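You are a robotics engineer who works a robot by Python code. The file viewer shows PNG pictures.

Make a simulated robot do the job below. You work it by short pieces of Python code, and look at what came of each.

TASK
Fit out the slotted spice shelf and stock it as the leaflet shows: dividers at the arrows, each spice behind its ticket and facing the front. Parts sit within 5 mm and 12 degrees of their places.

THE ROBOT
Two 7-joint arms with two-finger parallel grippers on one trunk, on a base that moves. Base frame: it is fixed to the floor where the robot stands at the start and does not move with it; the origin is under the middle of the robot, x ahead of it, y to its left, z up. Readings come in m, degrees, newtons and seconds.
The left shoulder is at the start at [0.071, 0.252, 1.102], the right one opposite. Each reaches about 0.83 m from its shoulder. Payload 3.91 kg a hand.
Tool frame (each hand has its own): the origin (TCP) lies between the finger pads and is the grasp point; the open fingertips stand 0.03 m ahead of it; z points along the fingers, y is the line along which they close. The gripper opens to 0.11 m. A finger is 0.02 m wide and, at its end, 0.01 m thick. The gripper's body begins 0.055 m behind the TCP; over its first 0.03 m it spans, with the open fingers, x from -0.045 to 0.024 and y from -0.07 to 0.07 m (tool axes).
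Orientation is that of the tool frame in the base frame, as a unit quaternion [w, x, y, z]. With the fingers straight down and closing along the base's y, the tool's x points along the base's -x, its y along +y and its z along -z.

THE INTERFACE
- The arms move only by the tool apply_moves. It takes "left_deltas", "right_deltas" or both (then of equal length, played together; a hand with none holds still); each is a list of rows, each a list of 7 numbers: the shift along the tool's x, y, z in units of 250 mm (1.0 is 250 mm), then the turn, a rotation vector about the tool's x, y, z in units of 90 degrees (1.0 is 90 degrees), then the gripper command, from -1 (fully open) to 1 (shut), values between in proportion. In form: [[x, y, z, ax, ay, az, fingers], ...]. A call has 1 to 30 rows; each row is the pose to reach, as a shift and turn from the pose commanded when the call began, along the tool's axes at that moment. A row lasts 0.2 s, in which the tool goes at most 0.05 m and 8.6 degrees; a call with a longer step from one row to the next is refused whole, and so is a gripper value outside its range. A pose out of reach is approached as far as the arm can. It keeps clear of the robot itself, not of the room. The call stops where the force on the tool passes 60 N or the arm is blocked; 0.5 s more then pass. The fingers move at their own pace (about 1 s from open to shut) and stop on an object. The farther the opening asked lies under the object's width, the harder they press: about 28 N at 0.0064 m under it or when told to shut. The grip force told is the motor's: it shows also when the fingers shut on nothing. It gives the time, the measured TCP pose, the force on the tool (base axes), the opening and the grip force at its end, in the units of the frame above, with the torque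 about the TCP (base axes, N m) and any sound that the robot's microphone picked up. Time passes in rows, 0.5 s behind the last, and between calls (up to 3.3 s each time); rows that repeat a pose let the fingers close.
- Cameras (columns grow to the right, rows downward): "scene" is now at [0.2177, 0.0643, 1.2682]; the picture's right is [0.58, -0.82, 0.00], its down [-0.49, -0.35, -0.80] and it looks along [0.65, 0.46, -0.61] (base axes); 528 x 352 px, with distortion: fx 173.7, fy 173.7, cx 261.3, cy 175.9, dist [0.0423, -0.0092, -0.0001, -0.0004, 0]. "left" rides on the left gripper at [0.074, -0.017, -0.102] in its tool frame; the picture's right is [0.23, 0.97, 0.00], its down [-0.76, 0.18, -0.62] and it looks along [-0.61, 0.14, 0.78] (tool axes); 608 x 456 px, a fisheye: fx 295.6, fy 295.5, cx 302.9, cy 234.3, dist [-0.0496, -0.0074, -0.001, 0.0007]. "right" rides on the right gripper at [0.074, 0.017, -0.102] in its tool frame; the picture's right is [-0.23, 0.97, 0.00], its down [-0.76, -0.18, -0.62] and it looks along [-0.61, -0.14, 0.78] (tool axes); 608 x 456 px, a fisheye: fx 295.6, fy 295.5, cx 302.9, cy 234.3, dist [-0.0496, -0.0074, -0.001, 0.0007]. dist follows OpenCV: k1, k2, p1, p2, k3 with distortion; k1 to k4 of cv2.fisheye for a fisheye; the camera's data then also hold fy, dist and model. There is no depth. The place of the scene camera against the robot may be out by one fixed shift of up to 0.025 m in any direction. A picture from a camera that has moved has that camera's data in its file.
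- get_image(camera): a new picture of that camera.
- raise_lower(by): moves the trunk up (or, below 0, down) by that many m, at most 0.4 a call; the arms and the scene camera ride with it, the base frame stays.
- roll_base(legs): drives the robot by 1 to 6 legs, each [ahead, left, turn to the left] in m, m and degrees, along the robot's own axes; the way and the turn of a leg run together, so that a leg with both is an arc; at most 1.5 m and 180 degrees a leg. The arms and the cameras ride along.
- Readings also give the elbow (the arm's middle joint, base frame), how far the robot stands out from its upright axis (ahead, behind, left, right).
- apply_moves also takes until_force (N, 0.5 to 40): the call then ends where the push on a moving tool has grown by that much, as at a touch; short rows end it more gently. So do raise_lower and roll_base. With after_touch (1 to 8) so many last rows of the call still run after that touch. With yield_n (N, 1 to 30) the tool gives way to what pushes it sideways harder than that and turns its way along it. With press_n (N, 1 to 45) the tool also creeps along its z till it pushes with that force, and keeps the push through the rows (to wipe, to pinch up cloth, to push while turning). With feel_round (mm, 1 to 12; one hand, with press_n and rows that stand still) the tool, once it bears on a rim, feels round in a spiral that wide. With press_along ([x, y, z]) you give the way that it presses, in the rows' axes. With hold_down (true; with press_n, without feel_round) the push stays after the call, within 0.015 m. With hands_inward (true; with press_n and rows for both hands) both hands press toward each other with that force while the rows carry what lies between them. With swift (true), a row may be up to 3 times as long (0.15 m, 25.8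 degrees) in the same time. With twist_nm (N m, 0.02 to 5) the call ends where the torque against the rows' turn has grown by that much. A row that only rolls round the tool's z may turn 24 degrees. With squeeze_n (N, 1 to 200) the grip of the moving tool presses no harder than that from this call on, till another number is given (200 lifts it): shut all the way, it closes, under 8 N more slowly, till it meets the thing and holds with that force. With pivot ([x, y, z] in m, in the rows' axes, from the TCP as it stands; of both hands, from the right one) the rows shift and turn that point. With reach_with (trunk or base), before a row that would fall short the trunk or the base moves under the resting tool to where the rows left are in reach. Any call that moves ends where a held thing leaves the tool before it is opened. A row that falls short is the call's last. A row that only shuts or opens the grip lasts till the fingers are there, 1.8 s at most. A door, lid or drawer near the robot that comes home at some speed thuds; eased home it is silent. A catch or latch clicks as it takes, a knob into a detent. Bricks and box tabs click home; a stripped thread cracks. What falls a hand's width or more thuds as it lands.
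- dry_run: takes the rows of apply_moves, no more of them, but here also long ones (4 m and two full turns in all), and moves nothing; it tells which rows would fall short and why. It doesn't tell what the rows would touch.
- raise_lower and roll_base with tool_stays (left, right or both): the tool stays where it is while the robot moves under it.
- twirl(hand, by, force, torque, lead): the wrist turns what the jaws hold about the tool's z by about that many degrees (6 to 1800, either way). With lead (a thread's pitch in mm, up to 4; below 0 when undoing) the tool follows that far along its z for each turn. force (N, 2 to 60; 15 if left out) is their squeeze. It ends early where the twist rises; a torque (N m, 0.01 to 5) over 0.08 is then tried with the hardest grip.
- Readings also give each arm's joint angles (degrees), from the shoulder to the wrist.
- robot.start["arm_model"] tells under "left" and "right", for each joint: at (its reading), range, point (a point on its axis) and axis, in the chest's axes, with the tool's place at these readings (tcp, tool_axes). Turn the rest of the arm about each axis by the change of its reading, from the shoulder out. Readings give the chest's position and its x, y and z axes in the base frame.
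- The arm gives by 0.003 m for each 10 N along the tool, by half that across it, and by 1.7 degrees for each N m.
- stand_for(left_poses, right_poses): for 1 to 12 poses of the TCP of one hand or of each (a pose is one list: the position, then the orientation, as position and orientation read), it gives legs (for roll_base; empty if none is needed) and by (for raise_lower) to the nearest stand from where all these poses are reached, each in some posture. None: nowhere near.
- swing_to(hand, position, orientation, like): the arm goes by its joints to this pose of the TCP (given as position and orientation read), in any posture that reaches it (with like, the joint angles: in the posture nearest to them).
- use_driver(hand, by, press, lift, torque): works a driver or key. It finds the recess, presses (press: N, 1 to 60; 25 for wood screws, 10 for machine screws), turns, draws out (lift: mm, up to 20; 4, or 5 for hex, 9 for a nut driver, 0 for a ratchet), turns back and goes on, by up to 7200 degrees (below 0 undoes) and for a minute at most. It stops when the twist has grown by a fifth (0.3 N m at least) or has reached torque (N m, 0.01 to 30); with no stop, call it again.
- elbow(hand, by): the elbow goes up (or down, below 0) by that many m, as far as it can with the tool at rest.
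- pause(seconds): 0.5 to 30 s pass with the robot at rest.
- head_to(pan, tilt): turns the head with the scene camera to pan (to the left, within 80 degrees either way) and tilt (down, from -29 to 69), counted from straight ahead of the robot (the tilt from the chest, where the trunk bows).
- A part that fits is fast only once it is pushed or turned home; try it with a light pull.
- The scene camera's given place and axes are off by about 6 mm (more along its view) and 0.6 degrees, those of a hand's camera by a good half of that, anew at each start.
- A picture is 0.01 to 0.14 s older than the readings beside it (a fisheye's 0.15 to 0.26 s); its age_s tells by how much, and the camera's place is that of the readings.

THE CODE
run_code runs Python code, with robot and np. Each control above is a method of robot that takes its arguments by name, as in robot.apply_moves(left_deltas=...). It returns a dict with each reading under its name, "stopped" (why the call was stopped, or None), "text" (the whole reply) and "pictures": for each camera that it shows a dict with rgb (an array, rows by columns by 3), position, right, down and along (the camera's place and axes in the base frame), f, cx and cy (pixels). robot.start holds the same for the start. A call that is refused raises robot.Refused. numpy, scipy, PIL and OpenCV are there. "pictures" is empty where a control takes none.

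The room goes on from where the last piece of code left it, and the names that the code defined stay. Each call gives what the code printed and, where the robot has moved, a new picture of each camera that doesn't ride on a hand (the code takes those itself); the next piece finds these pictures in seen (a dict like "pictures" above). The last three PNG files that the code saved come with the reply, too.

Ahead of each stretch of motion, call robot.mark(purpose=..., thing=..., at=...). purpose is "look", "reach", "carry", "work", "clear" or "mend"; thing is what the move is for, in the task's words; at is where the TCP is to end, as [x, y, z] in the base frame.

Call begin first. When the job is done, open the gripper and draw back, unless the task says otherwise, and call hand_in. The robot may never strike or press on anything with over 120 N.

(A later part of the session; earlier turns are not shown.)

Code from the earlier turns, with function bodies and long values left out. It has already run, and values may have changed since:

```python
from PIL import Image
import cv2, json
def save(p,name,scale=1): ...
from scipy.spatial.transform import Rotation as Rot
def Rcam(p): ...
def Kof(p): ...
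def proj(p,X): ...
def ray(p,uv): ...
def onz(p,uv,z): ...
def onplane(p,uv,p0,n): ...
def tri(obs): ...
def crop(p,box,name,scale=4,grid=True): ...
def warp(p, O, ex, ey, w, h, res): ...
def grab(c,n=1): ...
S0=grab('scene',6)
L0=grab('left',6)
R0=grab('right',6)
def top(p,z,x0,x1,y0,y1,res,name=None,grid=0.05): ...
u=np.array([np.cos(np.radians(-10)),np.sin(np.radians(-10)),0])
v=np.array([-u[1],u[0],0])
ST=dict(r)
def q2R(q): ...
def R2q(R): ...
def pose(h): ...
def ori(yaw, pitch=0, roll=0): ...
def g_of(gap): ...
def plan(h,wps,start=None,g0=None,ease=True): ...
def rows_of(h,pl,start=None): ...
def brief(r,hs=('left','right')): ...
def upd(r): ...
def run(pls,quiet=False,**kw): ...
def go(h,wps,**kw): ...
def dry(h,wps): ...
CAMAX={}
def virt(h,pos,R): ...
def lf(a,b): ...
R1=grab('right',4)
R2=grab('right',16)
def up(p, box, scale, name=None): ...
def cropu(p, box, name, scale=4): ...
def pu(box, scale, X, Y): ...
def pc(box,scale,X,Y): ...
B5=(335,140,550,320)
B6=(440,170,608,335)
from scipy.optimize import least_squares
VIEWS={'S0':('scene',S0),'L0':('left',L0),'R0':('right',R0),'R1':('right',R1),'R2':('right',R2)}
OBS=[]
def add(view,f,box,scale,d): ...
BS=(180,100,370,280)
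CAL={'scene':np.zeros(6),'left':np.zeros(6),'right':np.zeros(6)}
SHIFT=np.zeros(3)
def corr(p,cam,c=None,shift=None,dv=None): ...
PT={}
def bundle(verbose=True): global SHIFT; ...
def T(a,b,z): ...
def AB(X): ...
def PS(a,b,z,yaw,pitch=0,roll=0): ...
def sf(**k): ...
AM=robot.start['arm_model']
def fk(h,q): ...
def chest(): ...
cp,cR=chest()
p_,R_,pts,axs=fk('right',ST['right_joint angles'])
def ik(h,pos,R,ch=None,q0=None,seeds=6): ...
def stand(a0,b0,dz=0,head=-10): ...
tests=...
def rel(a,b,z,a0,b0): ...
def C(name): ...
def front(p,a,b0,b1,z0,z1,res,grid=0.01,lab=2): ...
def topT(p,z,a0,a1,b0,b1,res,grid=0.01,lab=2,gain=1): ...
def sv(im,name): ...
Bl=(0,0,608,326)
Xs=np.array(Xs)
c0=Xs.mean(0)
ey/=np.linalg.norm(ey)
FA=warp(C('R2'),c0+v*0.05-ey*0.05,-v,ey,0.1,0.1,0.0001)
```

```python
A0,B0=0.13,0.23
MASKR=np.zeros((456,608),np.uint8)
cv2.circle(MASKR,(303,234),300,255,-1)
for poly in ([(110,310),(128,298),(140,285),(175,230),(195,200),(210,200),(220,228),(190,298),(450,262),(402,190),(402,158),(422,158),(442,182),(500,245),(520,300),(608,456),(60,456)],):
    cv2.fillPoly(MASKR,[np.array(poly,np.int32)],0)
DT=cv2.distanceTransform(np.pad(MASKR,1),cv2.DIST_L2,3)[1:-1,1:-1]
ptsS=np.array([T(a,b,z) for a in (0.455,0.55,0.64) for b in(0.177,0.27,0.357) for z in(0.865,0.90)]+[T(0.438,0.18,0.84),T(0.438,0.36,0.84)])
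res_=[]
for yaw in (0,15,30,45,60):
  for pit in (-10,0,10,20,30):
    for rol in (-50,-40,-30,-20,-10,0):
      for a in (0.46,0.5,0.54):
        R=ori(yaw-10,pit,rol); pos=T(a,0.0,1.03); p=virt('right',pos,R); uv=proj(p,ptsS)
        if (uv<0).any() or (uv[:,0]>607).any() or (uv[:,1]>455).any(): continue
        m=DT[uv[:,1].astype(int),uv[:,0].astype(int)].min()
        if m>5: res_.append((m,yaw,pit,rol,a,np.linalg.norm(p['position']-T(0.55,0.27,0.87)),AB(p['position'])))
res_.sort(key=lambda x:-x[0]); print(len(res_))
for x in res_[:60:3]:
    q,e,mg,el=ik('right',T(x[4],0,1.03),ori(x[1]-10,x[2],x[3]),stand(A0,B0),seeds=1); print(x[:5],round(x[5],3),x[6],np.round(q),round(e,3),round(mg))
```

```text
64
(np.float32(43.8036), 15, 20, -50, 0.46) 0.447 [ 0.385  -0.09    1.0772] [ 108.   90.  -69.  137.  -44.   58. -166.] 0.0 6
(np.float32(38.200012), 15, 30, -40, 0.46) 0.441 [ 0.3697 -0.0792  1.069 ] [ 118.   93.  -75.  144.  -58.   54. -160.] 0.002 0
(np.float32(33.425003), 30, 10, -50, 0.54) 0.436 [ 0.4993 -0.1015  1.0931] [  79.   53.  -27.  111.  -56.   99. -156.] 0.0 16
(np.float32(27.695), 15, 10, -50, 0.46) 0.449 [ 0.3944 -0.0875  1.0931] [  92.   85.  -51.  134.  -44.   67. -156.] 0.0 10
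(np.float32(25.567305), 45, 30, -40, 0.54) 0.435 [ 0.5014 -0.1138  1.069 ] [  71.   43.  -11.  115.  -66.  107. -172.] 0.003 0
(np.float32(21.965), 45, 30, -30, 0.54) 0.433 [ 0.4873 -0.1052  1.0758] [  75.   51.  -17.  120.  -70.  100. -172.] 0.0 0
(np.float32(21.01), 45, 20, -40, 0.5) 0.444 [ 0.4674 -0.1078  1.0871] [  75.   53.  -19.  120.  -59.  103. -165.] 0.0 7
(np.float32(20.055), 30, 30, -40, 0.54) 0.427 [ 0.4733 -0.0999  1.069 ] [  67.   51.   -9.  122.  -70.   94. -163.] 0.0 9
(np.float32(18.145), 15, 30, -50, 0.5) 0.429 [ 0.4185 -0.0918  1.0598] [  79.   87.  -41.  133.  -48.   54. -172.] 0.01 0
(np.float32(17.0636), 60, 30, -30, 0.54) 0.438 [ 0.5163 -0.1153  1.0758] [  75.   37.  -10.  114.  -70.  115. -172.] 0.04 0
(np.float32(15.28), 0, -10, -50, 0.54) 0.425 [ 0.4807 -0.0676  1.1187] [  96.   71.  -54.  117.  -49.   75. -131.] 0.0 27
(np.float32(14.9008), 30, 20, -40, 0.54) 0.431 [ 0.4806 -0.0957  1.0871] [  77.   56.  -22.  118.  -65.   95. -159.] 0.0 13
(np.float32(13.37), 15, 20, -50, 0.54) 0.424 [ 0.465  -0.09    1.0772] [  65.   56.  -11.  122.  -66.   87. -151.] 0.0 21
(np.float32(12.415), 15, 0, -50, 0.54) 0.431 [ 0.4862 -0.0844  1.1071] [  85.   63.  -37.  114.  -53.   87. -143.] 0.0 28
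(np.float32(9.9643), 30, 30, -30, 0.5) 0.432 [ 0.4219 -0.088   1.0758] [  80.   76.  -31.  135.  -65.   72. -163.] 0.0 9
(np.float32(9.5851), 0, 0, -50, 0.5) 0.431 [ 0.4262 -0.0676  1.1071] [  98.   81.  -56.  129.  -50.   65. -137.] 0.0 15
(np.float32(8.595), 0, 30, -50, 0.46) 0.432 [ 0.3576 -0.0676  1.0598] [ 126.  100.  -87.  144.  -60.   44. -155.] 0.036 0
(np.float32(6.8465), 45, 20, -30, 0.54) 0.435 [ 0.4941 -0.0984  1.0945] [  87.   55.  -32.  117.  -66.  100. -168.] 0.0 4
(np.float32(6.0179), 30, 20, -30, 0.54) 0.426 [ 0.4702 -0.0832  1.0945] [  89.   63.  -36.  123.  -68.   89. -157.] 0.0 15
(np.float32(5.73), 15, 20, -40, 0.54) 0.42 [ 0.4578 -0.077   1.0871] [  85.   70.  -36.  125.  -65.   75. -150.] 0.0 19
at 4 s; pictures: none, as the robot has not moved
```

```python
R=ori(20-10,10,-45); pos=T(0.53,0.0,1.04); p=virt('right',pos,R); uv=proj(p,ptsS); print(DT[uv[:,1].astype(int),uv[:,0].astype(int)].round())
wR=[dict(p=rel(0.53,0.0,1.06,A0,B0),R=ori(20,10,-45))]
wL=[dict(p=rel(0.50,0.585,1.04,A0,B0),R=ori(90),g=g_of(0.06))]
d=dry('right',wR); d=dry('left',wL)
# clearance of the tilted right hand over the boxes: lowest points
def handpts(pos,R,gap=0.11):
    P_=[[x,y,0.03] for x in(-.01,.01) for y in(-gap/2-.01,gap/2+.01)]+[[x,y,-0.055] for x in(-.045,.024) for y in(-.07,.07)]+[[x,y,-0.085] for x in(-.045,.03) for y in(-.085,.085)]+[[0.1,y,z] for y in(-.04,.04) for z in(-.08,-.13)]
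    return pos+R.apply(P_)
print(handpts(np.array(wR[0]['p']),wR[0]['R']))
```

```text
[ 63.  66.  72.  75.  79.  70. 108.  84.  66.  46.  40.  23.  74.  65.  68.  54.  39.  24.  51.  69.]
10 rows: every row is in reach
13 rows: every row is in reach
[[ 0.4287 -0.2459  0.9956]
 [ 0.3822 -0.165   1.0861]
 [ 0.4102 -0.2526  0.9921]
 [ 0.3637 -0.1717  1.0826]
 [ 0.4736 -0.2973  1.0574]
 [ 0.4236 -0.2101  1.1549]
 [ 0.4098 -0.3205  1.0454]
 [ 0.3597 -0.2334  1.1429]
 [ 0.4828 -0.3278  1.0678]
 [ 0.422  -0.222   1.1862]
 [ 0.4134 -0.3531  1.0548]
 [ 0.3526 -0.2472  1.1732]
 [ 0.3319 -0.3451  1.0705]
 [ 0.3382 -0.3804  1.1053]
 [ 0.3033 -0.2953  1.1262]
 [ 0.3096 -0.3306  1.161 ]]
at 4 s; pictures: scene
```

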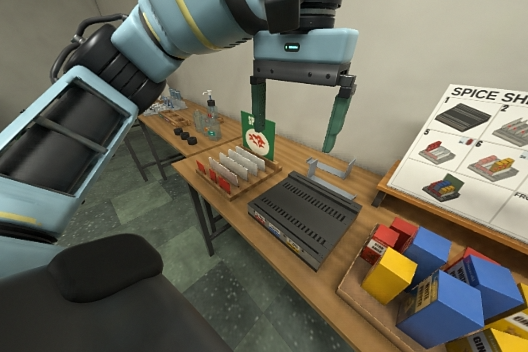

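```python
robot.mark(purpose='reach',thing='first divider',at=T(0.487,0.6,0.895).tolist())
r=upd(robot.roll_base(legs=[[0.1496,0.2181,-10.0]])); brief(r); print(r['stands out'])
S2=grab('scene',6); L2=grab('left',6); R3=grab('right',6)
save(S2,'a.png',2.5); up(L2,(0,130,608,456),2.4,'b.png'); up(R3,(0,130,608,456),2.4,'c.png')
print(AB(np.array([*r['robot x, y, heading'][:2],0])))
```

```text
t=6.9 stopped=None
 left p=[0.6304, 0.2833, 1.1832] q=[0.0, 0.088, 0.996, 0.0] F=[0.1, -0.2, 0.2] T=[0.01, -0.02, 0.02] gap=0.1099 grip=0.1 J=[143.9, 33.8, -73.7, 97.4, -63.8, 115.3, -107.4] elb=[0.5687, 0.5501, 1.2302]
 right p=[0.7787, -0.1491, 1.1661] q=[0.314, 0.165, 0.933, -0.054] F=[0.6, -0.5, -0.1] T=[0.01, -0.02, 0.02] gap=0.1102 grip=0.0 J=[142.3, 34.7, -87.1, 80.2, -104.7, 87.0, -125.9] elb=[0.4259, -0.2688, 1.2147] 
 chest [0.2194, 0.1923, 1.1099] base [0.1691, 0.205, -10.1] 
[0.7, 0.303, 0.486, 0.487]
[0.1309 0.2312 0.    ]
at 7 s; pictures: scene, a.png, b.png, c.png
```

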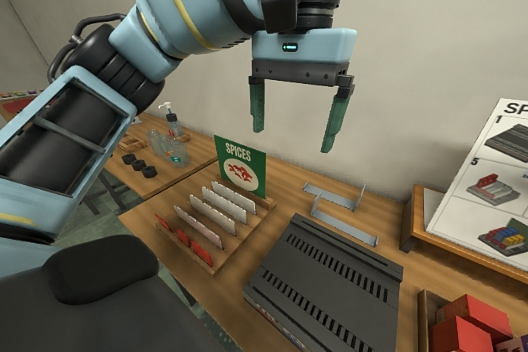

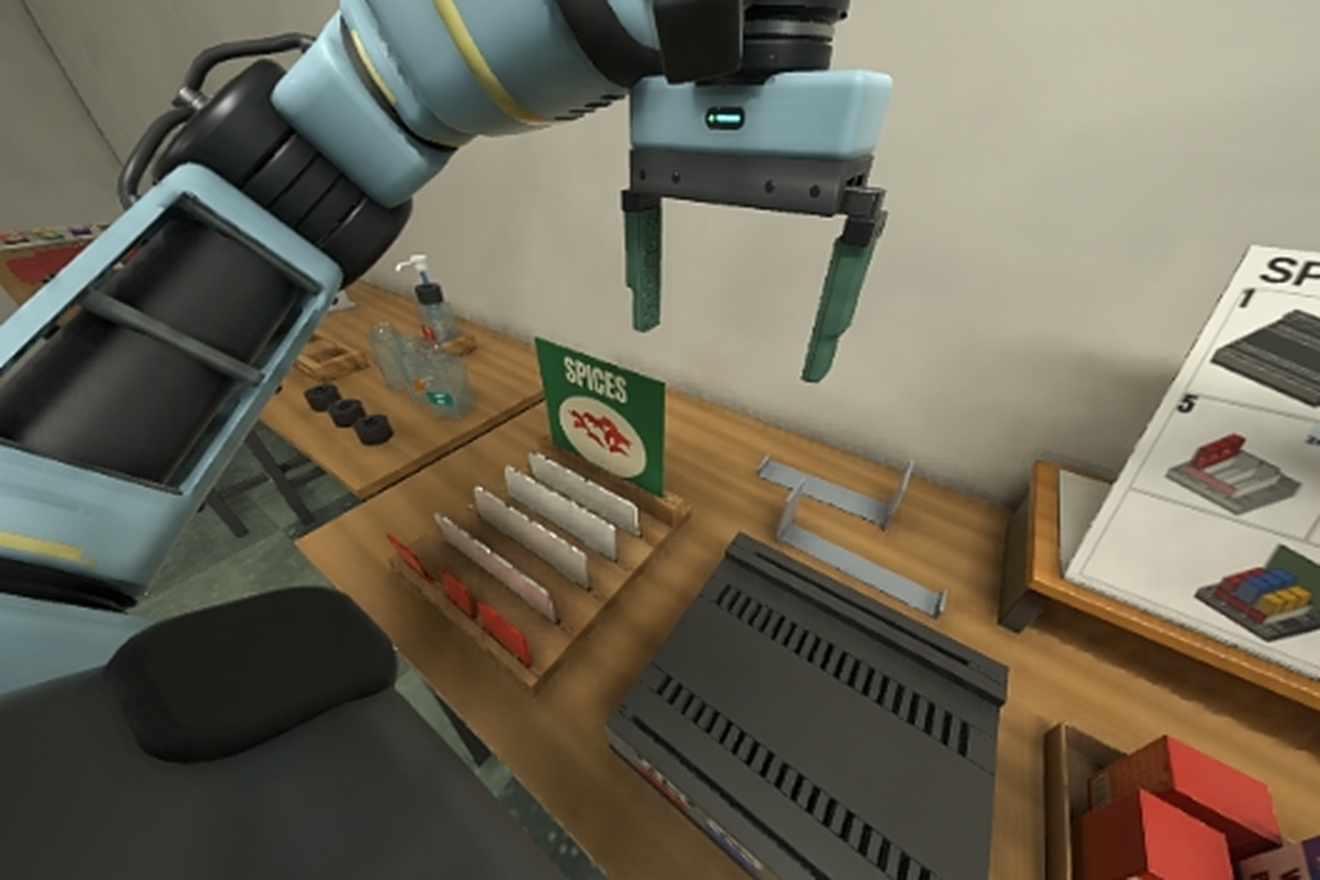

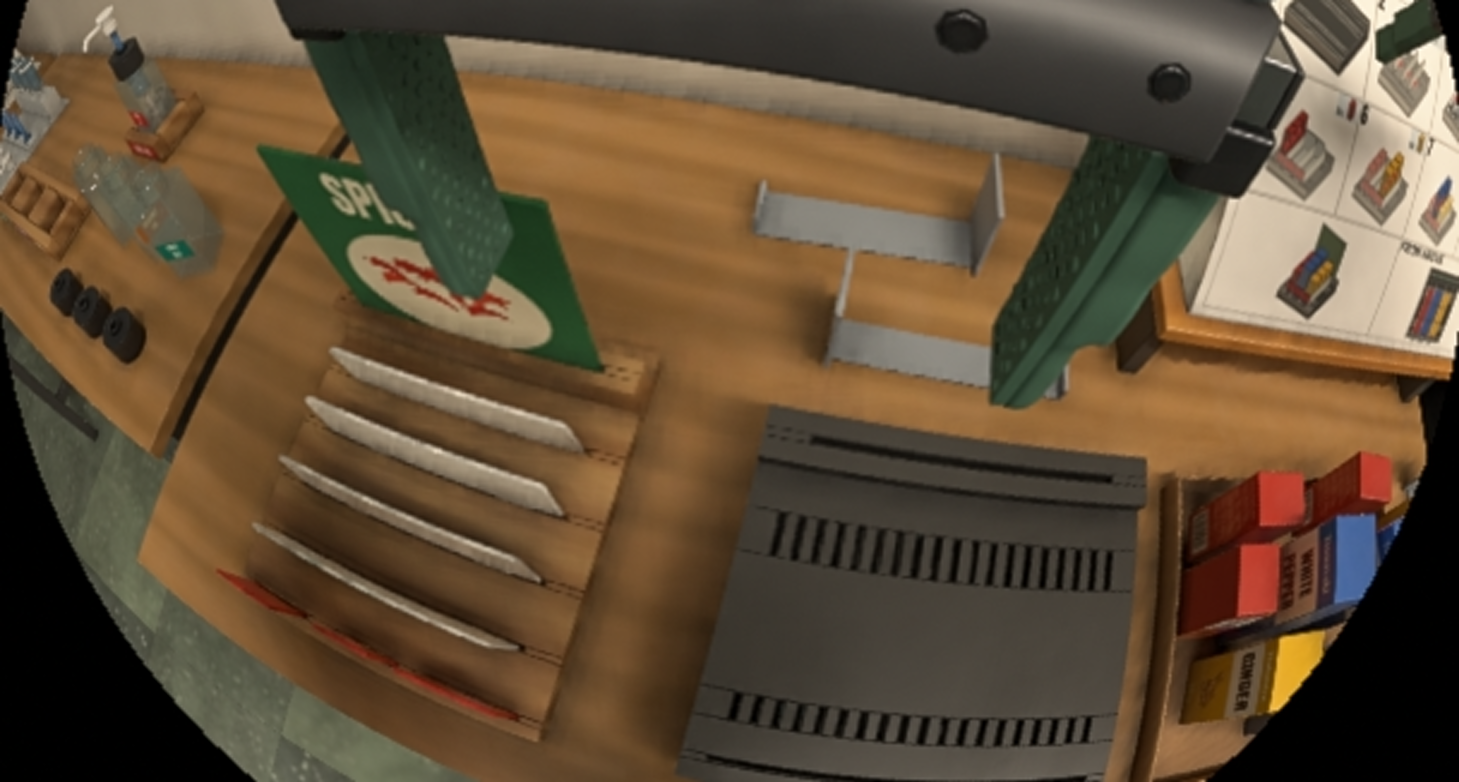

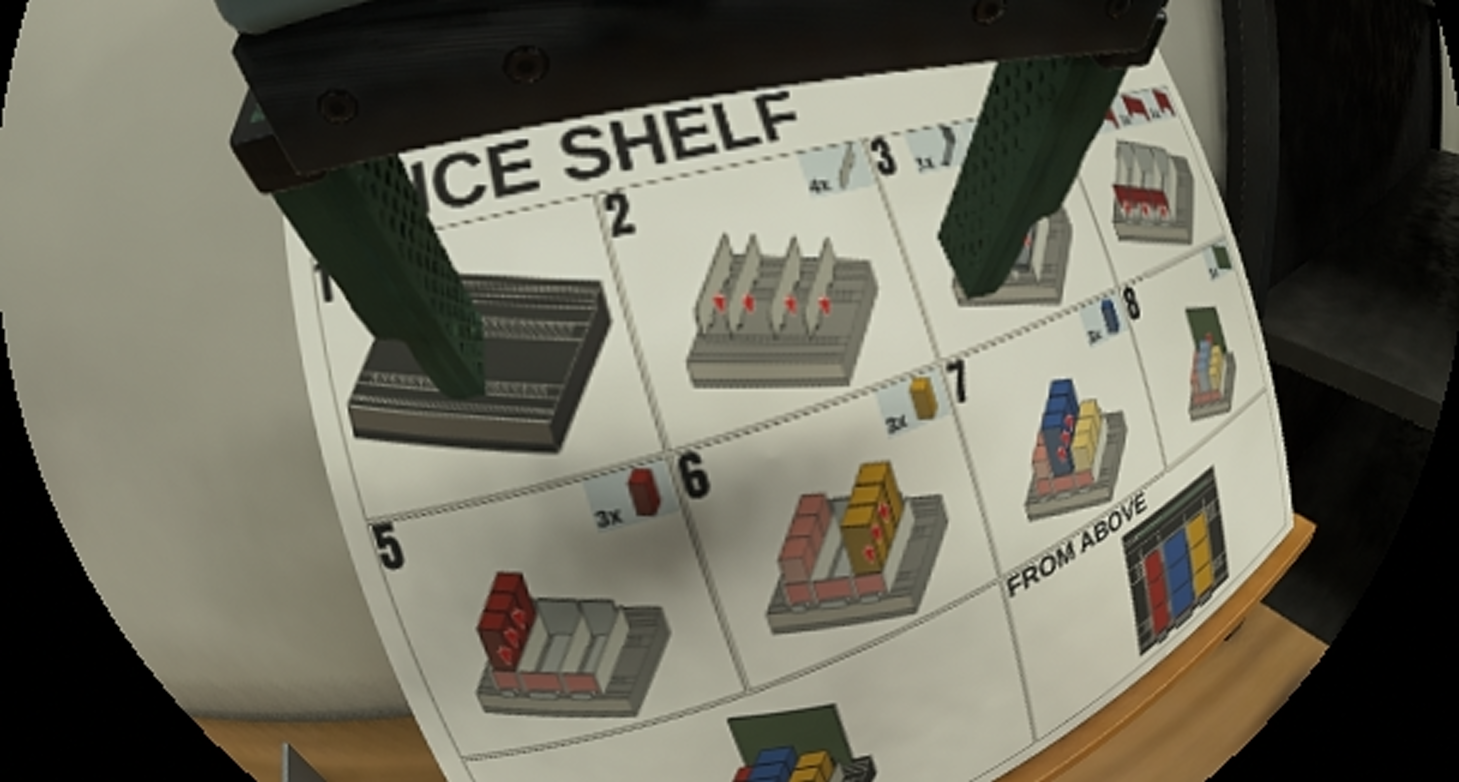

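```python
R3=grab('right',12)
VIEWS.update(S2=('scene',S2),L2=('left',L2),R3=('right',R3))
a_=up(R3,(275,180,385,300),7); b_=up(R3,(185,355,295,435),7)
im=np.zeros((840,1540,3),np.uint8); im[:,:770]=a_; im[:560,770:]=b_; sv(im,'a.png')
B7=(320,5,530,275); cropu(L2,B7,'b.png',5)
B8=(90,0,330,275); cropu(L2,B8,'c.png',5)
```

```text
at 7 s; pictures: a.png, b.png, c.png
```

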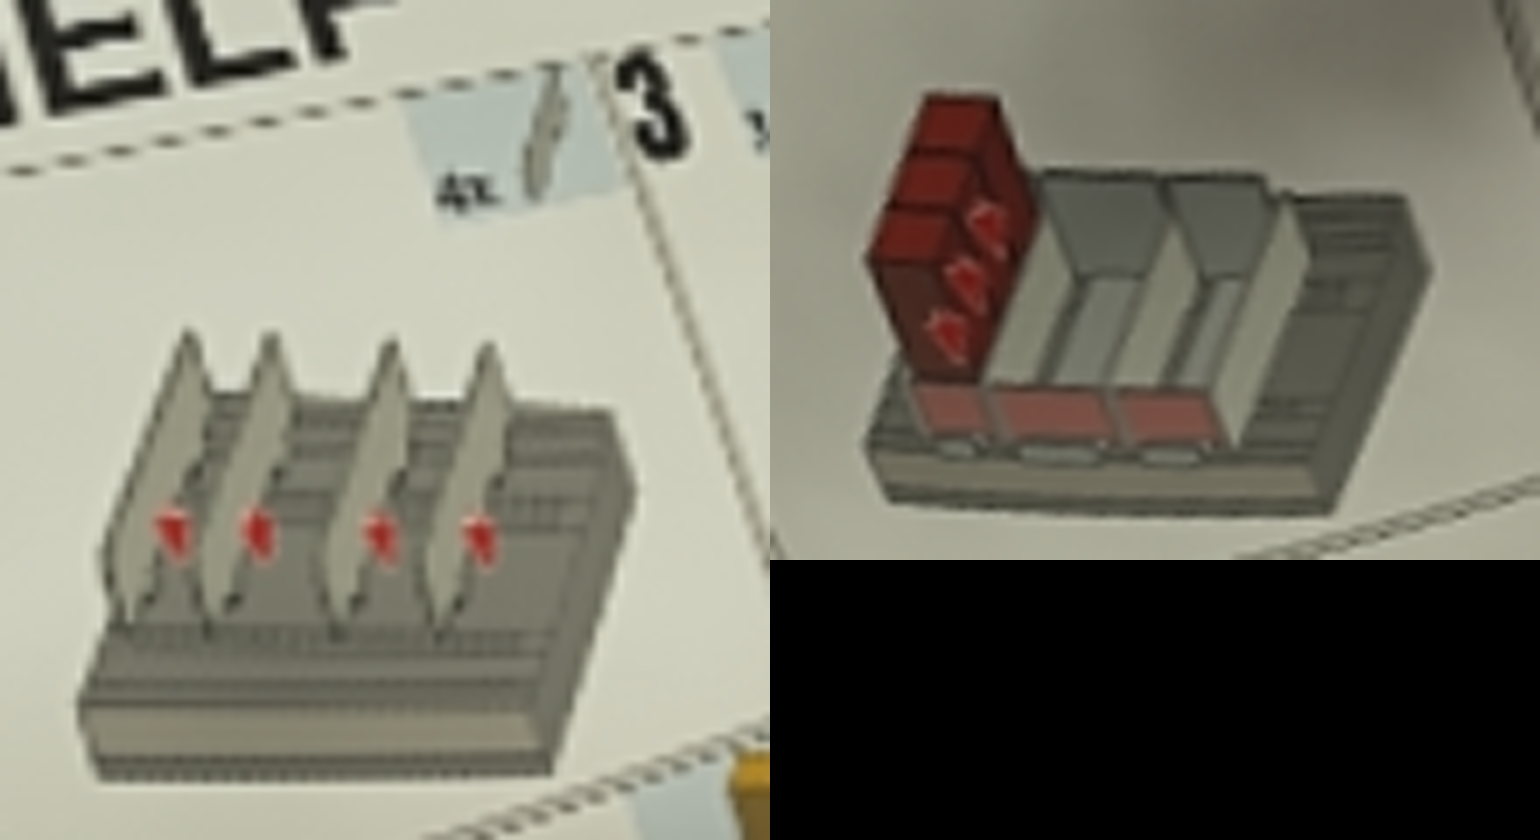

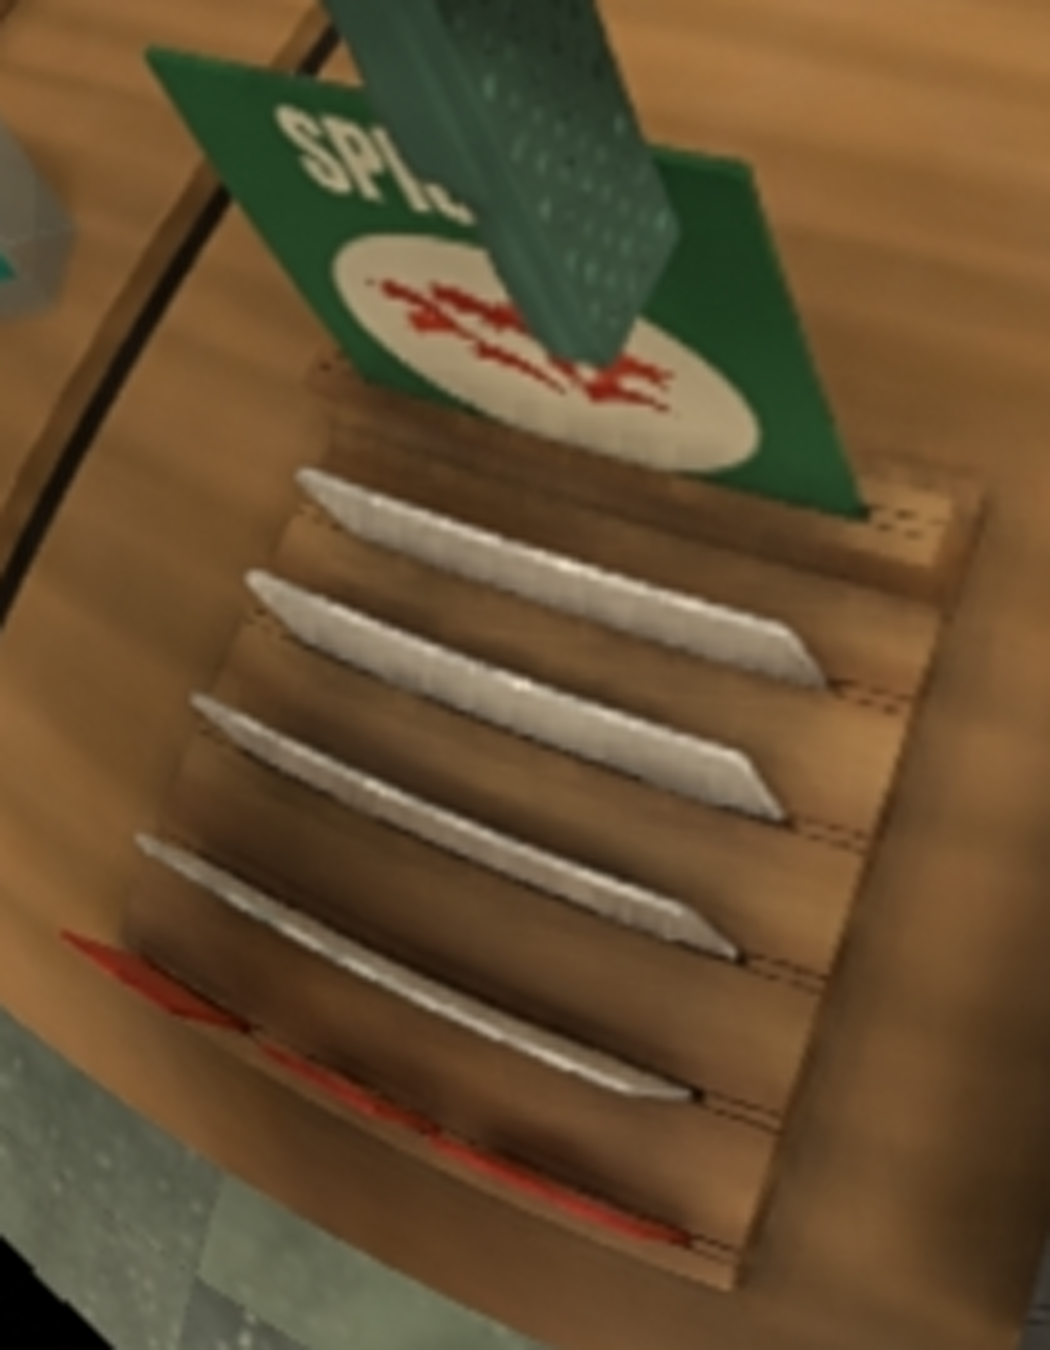

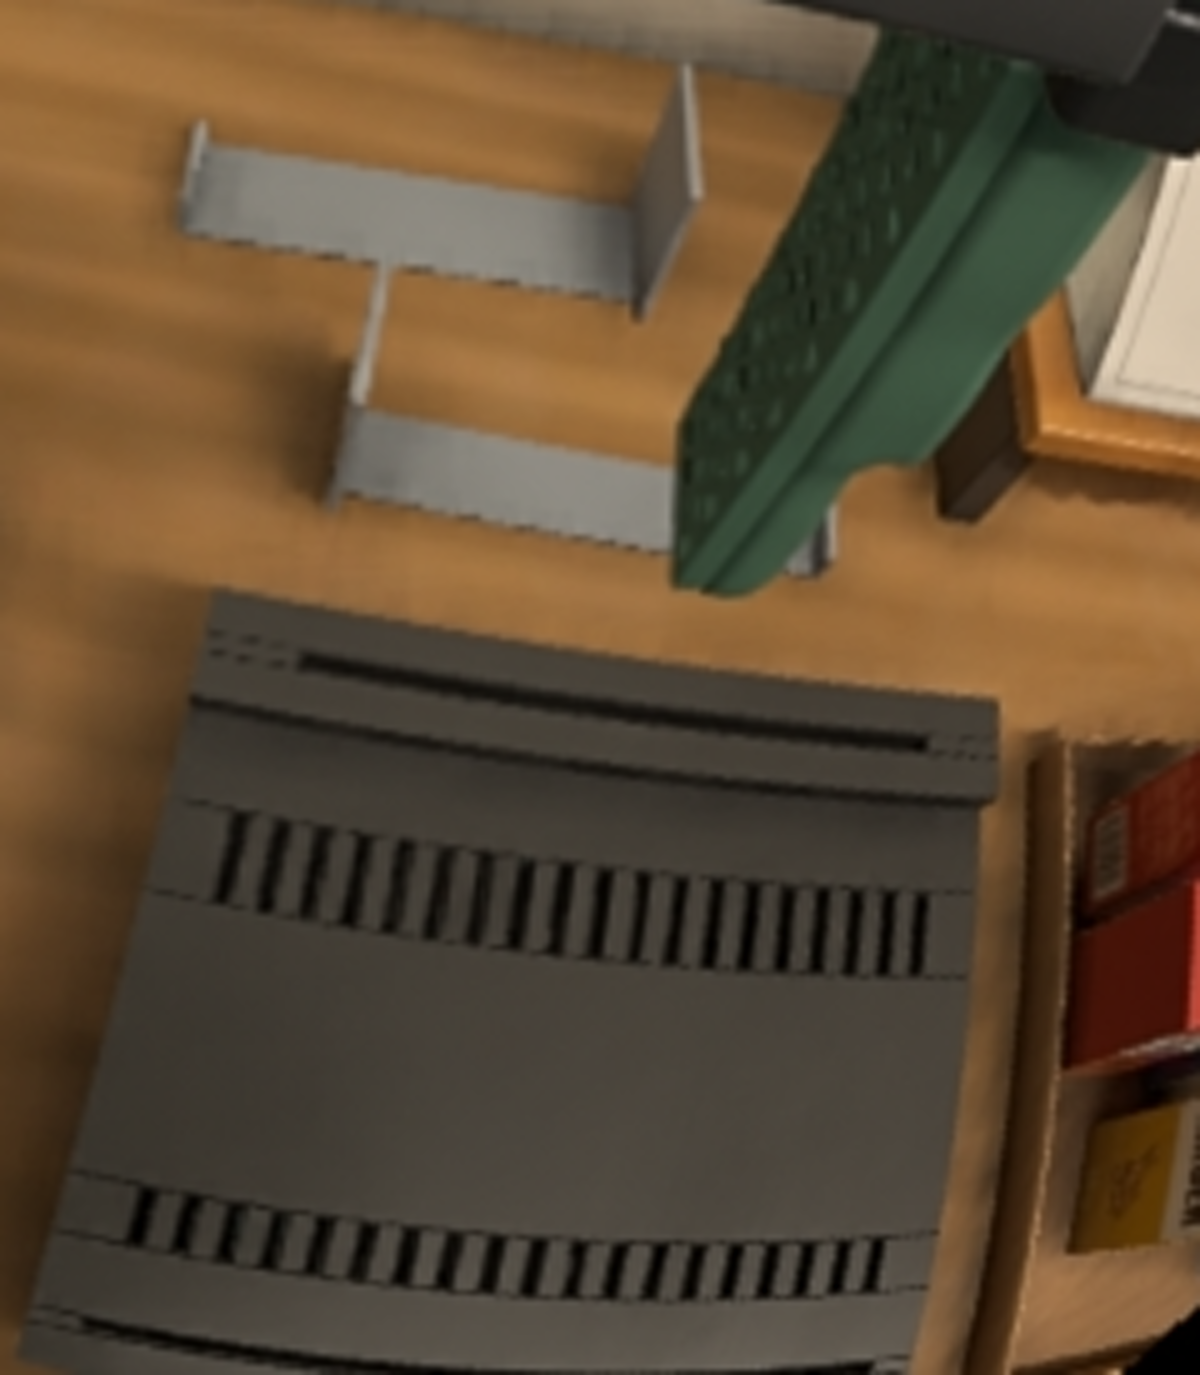

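```python
from scipy.ndimage import gaussian_filter
SH=dict(a=0.5487,b=0.261,z=0.865,yaw=0.0)   # shelf frame: origin midway between the outer slot ends
def SP(da,db,dz=0):
    c,s=np.cos(np.radians(SH['yaw'])),np.sin(np.radians(SH['yaw']))
    return T(SH['a']+c*da-s*db,SH['b']+s*da+c*db,SH['z']+dz)
SLOT={'F':[-0.0577,0.019],'R':[0.0523,0.030]}
def find_slots(p,ks,rows='FR',show=False):
    out={}
    for row in rows:
        ac,ln=SLOT[row]
        for k in ks:
            c=SP(ac,0.108-0.012*k); res=0.0002; W_=0.018; H_=ln+0.016
            uv=proj(p,[c+u*H_/2,c-u*H_/2,c])
            if (uv<3).any() or (uv[:,0]>p['rgb'].shape[1]-3).any() or (uv[:,1]>p['rgb'].shape[0]-3).any(): continue
            im=warp(p,c+u*H_/2+v*W_/2,-v,-u,W_+1e-6,H_+1e-6,res).astype(np.float32).mean(2)
            tw,th=60,int(round((ln+0.008)/res)); t=np.ones((th+1,tw+1),np.float32); t[20:-20,19:-19]=0; t=gaussian_filter(t,3)
            m=cv2.matchTemplate(im,t,cv2.TM_CCOEFF_NORMED); i,j=np.unravel_index(m.argmax(),m.shape)
            if m.max()<0.75 or i in(0,m.shape[0]-1) or j in(0,m.shape[1]-1): continue
            di=0.5*(m[i-1,j]-m[i+1,j])/(m[i-1,j]-2*m[i,j]+m[i+1,j]); dj=0.5*(m[i,j-1]-m[i,j+1])/(m[i,j-1]-2*m[i,j]+m[i,j+1])
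            X=c+u*(H_/2-(i+di+th/2)*res)+v*(W_/2-(j+dj+tw/2)*res)
            out['slot%s%d'%(row,k)]=(proj(p,X)[0],X-c,m.max())
    return out
def add_slots(view,ks=range(0,19,3),rows='FR'):
    global OBS
    f=find_slots(C(view),ks,rows); OBS=[o for o in OBS if not(o[1]==view and o[0].startswith('slot'))]
    for k,(uv,d,m) in f.items(): OBS.append((k,view,tuple(uv)))
    if f: print(view,len(f),'mean offset a,b mm',AB(np.mean([x[1] for x in f.values()],0))[:2]*1000,'sd',np.std([AB(x[1])[:2] for x in f.values()],0)*1000)
OBS=[o for o in OBS if not(o[0] in('d1_TR','d2_TR','d3_TR','d4_TR','f3_TR','f2_TR') and o[1]=='S0')]
add('L2',pu,B7,5,{'sgnTL':(144,48),'sgnTR':(749,158),'sgnR':(869,516),'d1_TL':(135,840),'d2_TL':(191,698),'d3_TL':(246,574),'d4_TL':(296,471),'d1_TR':(633,1093),'d2_TR':(681,908),'d3_TR':(741,752),'d4_TR':(788,626),'f1_TL':(60,932),'f1_TR':(176,1015),'f2_TL':(258,1042),'rack_FRt':(735,1290)})
add('L2',pu,B8,5,{'rail_BL':(217,588),'rail_BR':(997,702),'rail_FL':(191,697),'rail_FR':(996,797),'sh_FL':(18,1358),'p2_top_F':(698,198),'p2_top_B':(686,65),'p2_bot_F':(638,320),'p1_top_F':(358,402),'p1_top_B':(385,262),'p1_bot_F':(329,508)})
add('L0',pu,B5,6,{'rack_FRt':(741,968)}); add('R0',pu,B6,7,{'rack_FRt':(336,1022),'f1_TR':(50,896)}); add('S0',pc,BS,6,{'p2_top_B':(1053,353),'p1_top_B':(829,357)})
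for vw in('L0','L2','R1','R0','S0','S2'): add_slots(vw)
def corr(p,cam,c=None,shift=None,dv=None):
    c=CAL[cam] if c is None else c
    if dv is not None: c=c+dv
    M=Rcam(p); U,_,Vt=np.linalg.svd(M); M=U@Vt; q=dict(p)
    pos=np.array(p['position'])+M@c[:3]
    if cam=='scene':
        s=SHIFT if shift is None else shift
        pos=pos+(s if p is S0 else Rot.from_euler('z',-10.1,degrees=True).apply(s))
    M2=M@Rot.from_rotvec(c[3:]).as_matrix()
    q.update(position=pos,right=M2[:,0],down=M2[:,1],along=M2[:,2]); return q
bundle()
def show(pref):
    for k,X in PT.items():
        if k.startswith(pref): print(k,AB(X))
show(('slot','d','f','p','sg','rail','rack','sh'))
```

```text
L0 14 mean offset a,b mm [-0.005   0.4136] sd [0.3362 0.7568]
L2 14 mean offset a,b mm [-1.474  -0.6858] sd [0.6908 0.8443]
R1 13 mean offset a,b mm [0.1758 0.2829] sd [0.7203 0.6935]
R0 4 mean offset a,b mm [0.3633 2.1884] sd [0.3796 0.5137]
S0 14 mean offset a,b mm [-0.1177  1.1151] sd [0.7001 0.7535]
S2 9 mean offset a,b mm [-0.2918 -2.1093] sd [0.6114 0.3642]
scene [ 0.7348  1.0172 -2.7016] [ 0.5324  0.1936 -0.4122]
left [-0.8474  0.8528  4.0428] [-0.1978  0.1489  0.3208]
right [ 1.7058 -0.3133 -6.2601] [ 0.1084  0.1067 -0.1132]
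shift [-11.3412 -14.7966   4.6176]
S0 rms 0.39 [('rail_FR', np.float64(1.4))]
L0 rms 0.35 []
R0 rms 0.36 []
R1 rms 0.27 []
S2 rms 0.18 []
L2 rms 0.22 []
d1_TL [0.4851 0.6893 0.8973]
d1_TR [0.4843 0.5029 0.8987]
d2_TL [0.5394 0.6899 0.8972]
d2_TR [0.5407 0.5074 0.8952]
d3_TL [0.5871 0.6887 0.8989]
d3_TR [0.5893 0.5054 0.8963]
d4_TL [0.6287 0.6895 0.8976]
d4_TR [0.6291 0.5041 0.8987]
f1_TL [0.4383 0.7145 0.889 ]
f2_TL [0.4449 0.6245 0.8882]
f2_TR [0.4484 0.5897 0.8797]
f3_TL [0.4441 0.5615 0.8881]
f3_TR [0.4458 0.4965 0.8852]
p1_bot_F [0.7408 0.3593 0.8236]
p1_top_F [0.7372 0.359  0.9039]
p2_bot_F [0.8454 0.2502 0.824 ]
p2_top_F [0.8421 0.2501 0.9035]
rack_FRb [0.4273 0.4752 0.8263]
rail_BL [0.6761 0.3891 0.8849]
rail_BR [0.6747 0.1314 0.8827]
rail_FL [0.6425 0.3897 0.8814]
rail_FR [0.6419 0.1308 0.881 ]
sgnR [0.6787 0.4987 0.8759]
sgnTL [0.6791 0.7021 1.0456]
sh_FL [0.4383 0.3908 0.8702]
sh_FLb [0.4371 0.3895 0.8241]
sh_FR [0.4362 0.1327 0.8696]
sh_FRb [0.4374 0.1317 0.8226]
f1_TR [0.4376 0.6558 0.8903]
p1_top_B [0.7934 0.3569 0.9003]
p2_top_B [0.9096 0.2521 0.9013]
rack_FRt [0.4283 0.4767 0.8393]
sgnTR [0.6819 0.5013 1.0427]
slotF0 [0.4893 0.3695 0.8713]
slotF12 [0.4888 0.2258 0.8707]
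slotF15 [0.4889 0.1898 0.8704]
slotF18 [0.4885 0.1538 0.8702]
slotF3 [0.4891 0.3337 0.8712]
slotF6 [0.4891 0.2976 0.8711]
slotF9 [0.4887 0.2618 0.8708]
slotR0 [0.599  0.3689 0.8718]
slotR12 [0.5984 0.225  0.8713]
slotR15 [0.5981 0.1892 0.8712]
slotR18 [0.5981 0.1533 0.8709]
slotR3 [0.5987 0.3329 0.8716]
slotR6 [0.5988 0.297  0.8715]
slotR9 [0.5984 0.2609 0.8715]
at 7 s; pictures: none, as the robot has not moved
```

```python
def toolcam(h,c=None):
    return corr(virt(h,np.zeros(3),Rot.identity()),h,c)
fl=[(pu(B8,5,672,585),-1),(pu(B8,5,680,430),-1),(pu(B7,5,612,372),1),(pu(B7,5,680,232),1)]
for c in(np.zeros(6),CAL['left']):
    p=toolcam('left',c); print(p['position'])
    for uv,s in fl: print(onplane(p,[uv],[0,s*0.055,0],np.array([0,1.,0])))
BF1=(385,145,465,225); BF2=(165,185,245,265)
a_=cropu(R3,BF1,'a.png',9); b_=cropu(R3,BF2,'a.png',9); im=np.clip(np.hstack([a_,b_]).astype(float)*1.8,0,255).astype(np.uint8); sv(im,'a.png')
BF3=(380,185,460,265); BF4=(145,140,225,220)
a_=cropu(L2,BF3,'b.png',9); b_=cropu(L2,BF4,'b.png',9); im=np.clip(np.hstack([a_,b_]).astype(float)*1.5,0,255).astype(np.uint8); sv(im,'b.png')
```

```text
[ 0.0735 -0.0161 -0.103 ]
[[ 0.0107 -0.055   0.0221]]
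[[-0.0069 -0.055   0.0217]]
[[0.0099 0.055  0.0246]]
[[-0.0093  0.055   0.0246]]
[ 0.0702 -0.0162 -0.1004]
[[ 0.0064 -0.055   0.0264]]
[[-0.0112 -0.055   0.0259]]
[[0.0066 0.055  0.0258]]
[[-0.0125  0.055   0.0258]]
at 7 s; pictures: a.png, b.png
```

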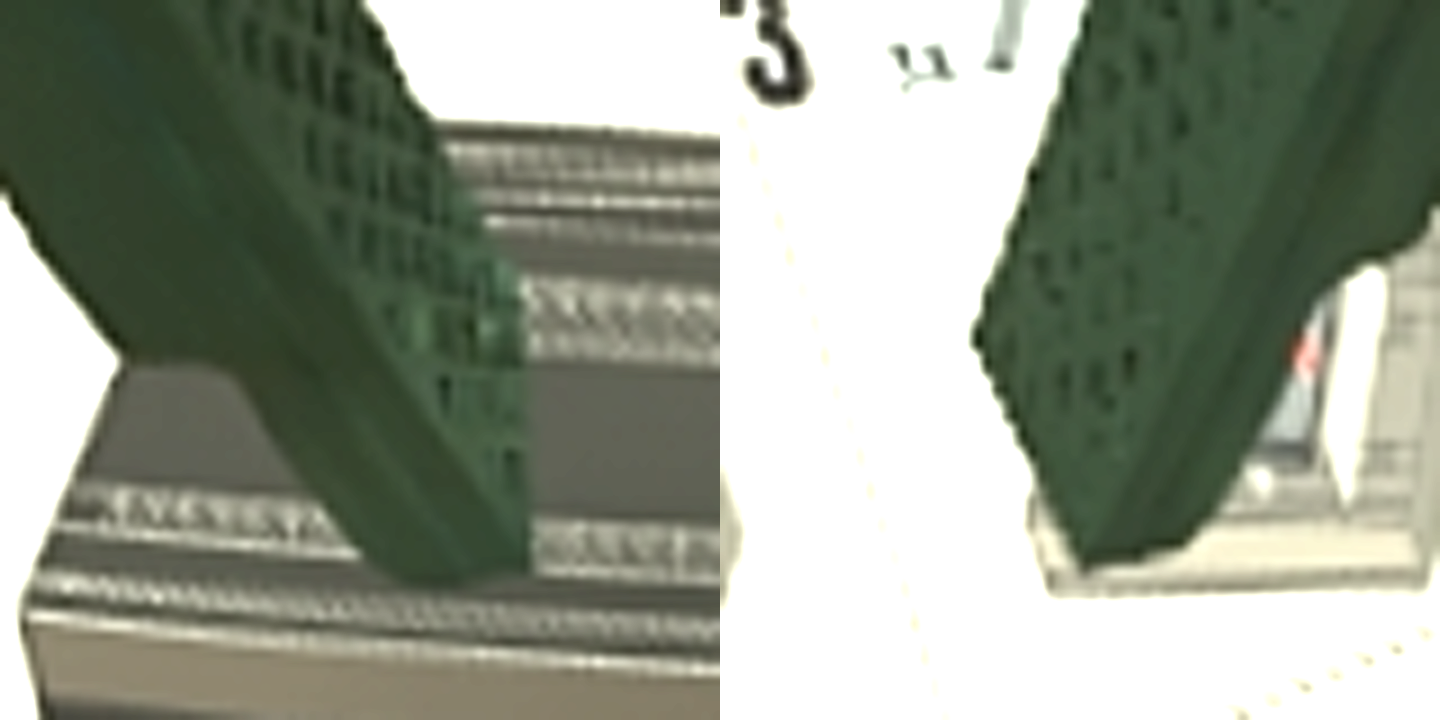

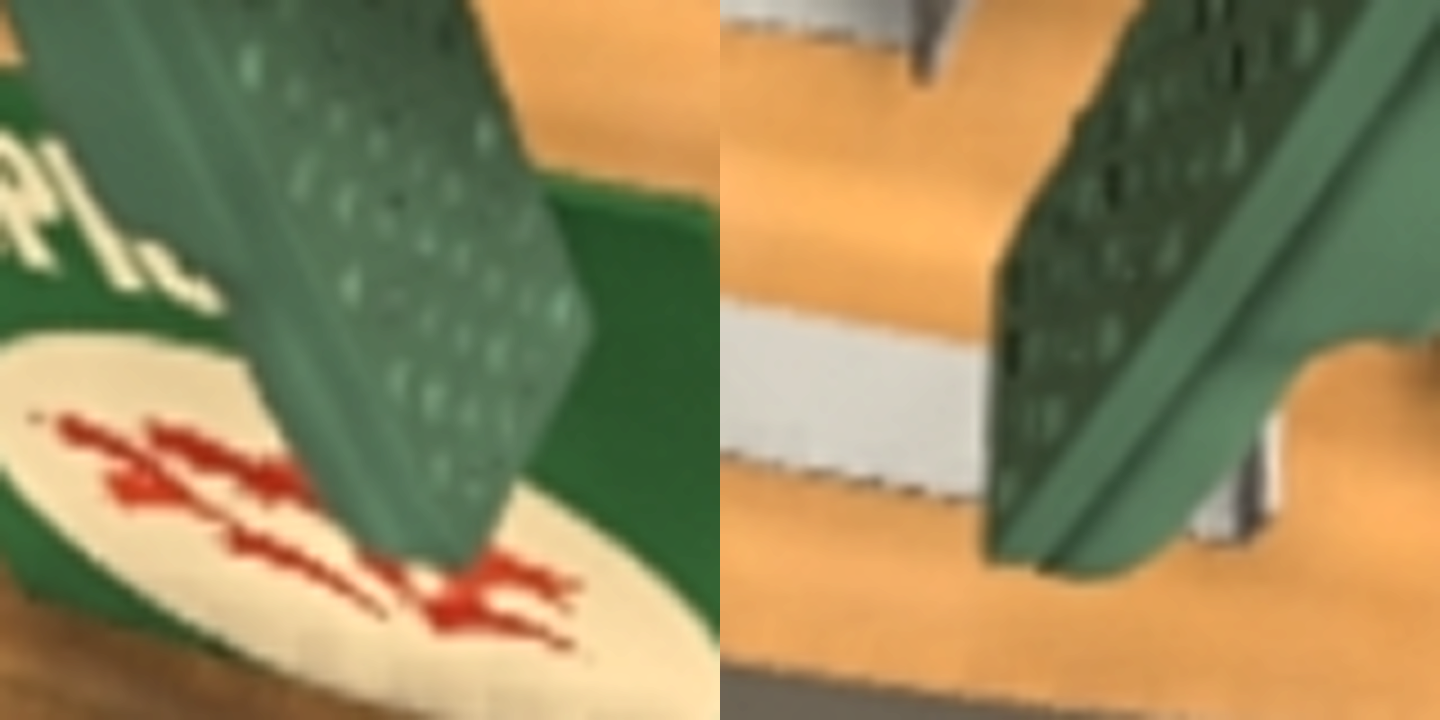

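```python
for nm,p,pos,q in[('R0',R0,[0.2656,-0.1375,1.1363],[0.001,0,1,0.002]),('R1',R1,[0.4797,-0.1975,1.1655],[0.102,0.044,0.994,-0.006]),('R2',R2,[0.6654,-0.2381,1.1672],[0.317,0.081,0.945,-0.026]),('R3',R3,ST['right_position'],ST['right_orientation']),('L0',L0,[0.4415,0.1615,1.1812],[0,-0.001,1,0]),('L2',L2,ST['left_position'],ST['left_orientation'])]:
    h='left' if nm[0]=='L' else 'right'; RR=q2R(q)
    print(nm,RR.inv().apply(p['position']-np.array(pos)),np.degrees(Rot.from_matrix(RR.inv().as_matrix()@Rcam(p)@CAMAX[h].T).as_rotvec()))
```

```text
R0 [ 0.0738  0.0156 -0.1013] [-0.  0. -0.]
R1 [ 0.0738  0.0151 -0.0997] [ 0.087   0.0942 -0.0138]
R2 [ 0.074   0.015  -0.1012] [ 0.0951 -0.2159 -0.0212]
R3 [ 0.0734  0.0158 -0.1009] [-0.0049 -0.0987  0.0009]
L0 [ 0.0735 -0.0161 -0.103 ] [ 0.  0. -0.]
L2 [ 0.0743 -0.016  -0.1021] [-0.2288 -0.1308  0.0099]
at 7 s; pictures: none, as the robot has not moved
```

```python
CAMOFF={'left':np.array([0.0739,-0.016,-0.1025]),'right':np.array([0.0738,0.0154,-0.1008])}
CAMAX['left']=Rot.from_rotvec(np.radians([-0.11,-0.065,0])).as_matrix()@CAMAX['left']
CAMAX['right']=Rot.from_rotvec(np.radians([0.044,-0.055,-0.01])).as_matrix()@CAMAX['right']
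FING={'right':[(pu(BF1,9,533,572),1,1),(pu(BF1,9,522,272),-1,1),(pu(BF2,9,365,572),1,-1),(pu(BF2,9,252,338),-1,-1)],
      'left':[(pu(BF3,9,463,577),1,1),(pu(BF3,9,596,330),-1,1),(pu(BF4,9,263,562),1,-1),(pu(BF4,9,277,262),-1,-1)]}
FP=np.array([0.0095,0.027]); DV={}
from scipy.sparse import lil_matrix
def bundle(quiet=False):
    global SHIFT,FP
    names=sorted({o[0] for o in OBS}); names=[n for n in names if len({o[1] for o in OBS if o[0]==n})>=2]
    idx={n:i for i,n in enumerate(names)}; vs=[v_ for v_ in VIEWS if any(o[1]==v_ and o[0] in idx for o in OBS)]
    X0=np.array([PT[n] if n in PT else tri([(C(o[1]),o[2]) for o in OBS if o[0]==n])[0] for n in names])
    by={v_:([idx[o[0]] for o in OBS if o[1]==v_ and o[0] in idx],np.array([o[2] for o in OBS if o[1]==v_ and o[0] in idx])) for v_ in vs}
    wt={v_:np.array([0.25 if o[0].startswith('slot') else 0.45 for o in OBS if o[1]==v_ and o[0] in idx])[:,None] for v_ in vs}
    cams=['scene','left','right']; nv=len(vs); TC={h:virt(h,np.zeros(3),Rot.identity()) for h in cams[1:]}
    def res(x,split=False):
        Cc={c:x[6*i:6*i+6] for i,c in enumerate(cams)}; sh=x[18:21]; fp=x[21:23]; dv=x[23:23+6*nv].reshape(-1,6); X=x[23+6*nv:].reshape(-1,3); out=[]; sp={}
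        for j,v_ in enumerate(vs):
            cam,p=VIEWS[v_]; e=proj(corr(p,cam,Cc[cam],sh,dv[j]),X[by[v_][0]])-by[v_][1]; sp[v_]=e; out.append((e/wt[v_]).ravel())
        for h in cams[1:]:
            e=proj(corr(TC[h],h,Cc[h]),[[sx*fp[0],sy*0.055,fp[1]] for uv,sx,sy in FING[h]])-np.array([f[0] for f in FING[h]]); sp[h]=e; out.append(e.ravel()/1.0)
        if split: return sp
        out+= [Cc['scene'][:3]/0.005,Cc['scene'][3:]/0.008,sh/0.012,[(fp[1]-0.028)/0.003]]
        for c in cams[1:]: out+=[Cc[c][:3]/0.003,Cc[c][3:]/0.005]
        out+=[dv[:,:3].ravel()/0.0005,dv[:,3:].ravel()/0.0015]
        return np.concatenate(out)
    x0=np.r_[CAL['scene'],CAL['left'],CAL['right'],SHIFT,FP,np.concatenate([DV.get(v_,np.zeros(6)) for v_ in vs]),X0.ravel()]
    s=least_squares(res,x0,loss='soft_l1',f_scale=2,x_scale=0.003,max_nfev=25); x=s.x
    for i,c in enumerate(cams): CAL[c]=x[6*i:6*i+6].copy()
    SHIFT=x[18:21].copy(); FP=x[21:23].copy()
    for n,X in zip(names,x[23+6*nv:].reshape(-1,3)): PT[n]=X
    for v_,d in zip(vs,x[23:23+6*nv].reshape(-1,6)): DV[v_]=d.copy()
    sp=res(x,True)
    for c in cams: print(c,CAL[c][:3]*1000,np.degrees(CAL[c][3:]))
    print('shift',SHIFT*1000,'finger',FP,'res',np.round(sp['left'].ravel(),1),np.round(sp['right'].ravel(),1))
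    for v_ in vs:
        e=np.linalg.norm(sp[v_],axis=1); print(v_,'rms %.2f'%np.sqrt((e**2).mean()),'dv',np.round(DV[v_][:3]*1000,1),np.round(np.degrees(DV[v_][3:]),2),[(names[i],round(float(a),1)) for i,a in zip(by[v_][0],e) if a>1.3])
def C(name): return corr(VIEWS[name][1],VIEWS[name][0],dv=DV.get(name))
def fit_shelf():
    ks=[k for k in PT if k.startswith('slot')]
    def r_(x):
        SH.update(a=x[0],b=x[1],z=x[2],yaw=x[3]); return np.concatenate([PT[k]-SP(SLOT[k[4]][0],0.108-0.012*int(k[5:])) for k in ks])
    s=least_squares(r_,[SH['a'],SH['b'],SH['z'],SH['yaw']],x_scale=[.001,.001,.001,.1]); e=r_(s.x); print({k:round(float(x),4) for k,x in SH.items()},'rms mm',e.std()*1000)
bundle(); fit_shelf(); show(('d','f','p','sg','rail','rack','sh'))
```

```text
scene [ 0.6679  1.1032 -2.896 ] [ 0.4204  0.1943 -0.5995]
left [-0.5628 -1.5109  2.796 ] [-0.2034  0.0903  0.1028]
right [ 0.9001  0.2566 -7.5339] [ 0.1094  0.0759 -0.3487]
shift [-12.9145 -15.3219   4.8433] finger [0.0097 0.0267] res [-0.5 -0.5  0.5  0.4  0.  -0.3  0.1 -0.1] [-0.2  0.4  0.1 -1.3 -0.   0.2  0.2  1.2]
S0 rms 0.39 dv [-0.1  0.3 -0.1] [-0.03 -0.03  0.  ] [('rail_FR', 1.4)]
L0 rms 0.36 dv [-0.1  0.4 -0.3] [-0.04  0.05  0.06] [('bA_FR', 1.4)]
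R0 rms 0.35 dv [-0.3  0.1  0.2] [-0.03 -0.06 -0.06] []
R1 rms 0.27 dv [ 0.3 -0.3 -0.3] [0.06 0.06 0.06] []
S2 rms 0.16 dv [ 0.1 -0.3  0. ] [ 0.04  0.03 -0.02] []
L2 rms 0.21 dv [ 0.  -0.2  0.4] [ 0.01 -0.05 -0.05] []
{'a': 0.5445, 'b': 0.2599, 'z': 0.8713, 'yaw': -0.1327} rms mm 0.27093906065125994
d1_TL [0.4821 0.6872 0.8962]
d1_TR [0.4818 0.5011 0.8982]
d2_TL [0.5364 0.688  0.8961]
d2_TR [0.538  0.5057 0.8947]
d3_TL [0.584  0.687  0.8977]
d3_TR [0.5866 0.5039 0.8957]
d4_TL [0.6256 0.6879 0.8964]
d4_TR [0.6264 0.5026 0.8983]
f1_TL [0.4353 0.7122 0.8879]
f2_TL [0.4422 0.6225 0.8873]
f2_TR [0.4484 0.5897 0.8797]
f3_TL [0.4415 0.5596 0.8873]
f3_TR [0.4433 0.4945 0.8846]
p1_bot_F [0.7386 0.3581 0.8235]
p1_top_F [0.735  0.358  0.9037]
p2_bot_F [0.8436 0.2492 0.8241]
p2_top_F [0.8402 0.2494 0.9035]
rack_FRb [0.425  0.4732 0.8258]
rail_BL [0.6737 0.3878 0.8847]
rail_BR [0.673  0.1303 0.8832]
rail_FL [0.6401 0.3884 0.8812]
rail_FR [0.6403 0.1295 0.8814]
sgnR [0.6761 0.4974 0.8754]
sgnTL [0.6758 0.7011 1.0443]
sh_FL [0.4361 0.389  0.8699]
sh_FLb [0.435  0.3875 0.8239]
sh_FR [0.4345 0.1311 0.8702]
sh_FRb [0.4358 0.1299 0.8231]
f1_TR [0.4347 0.6537 0.8892]
p1_top_B [0.7911 0.3561 0.9   ]
p2_top_B [0.9078 0.2515 0.9014]
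rack_FRt [0.4259 0.4746 0.8388]
sgnTR [0.679  0.5005 1.0421]
at 7 s; pictures: none, as the robot has not moved
```

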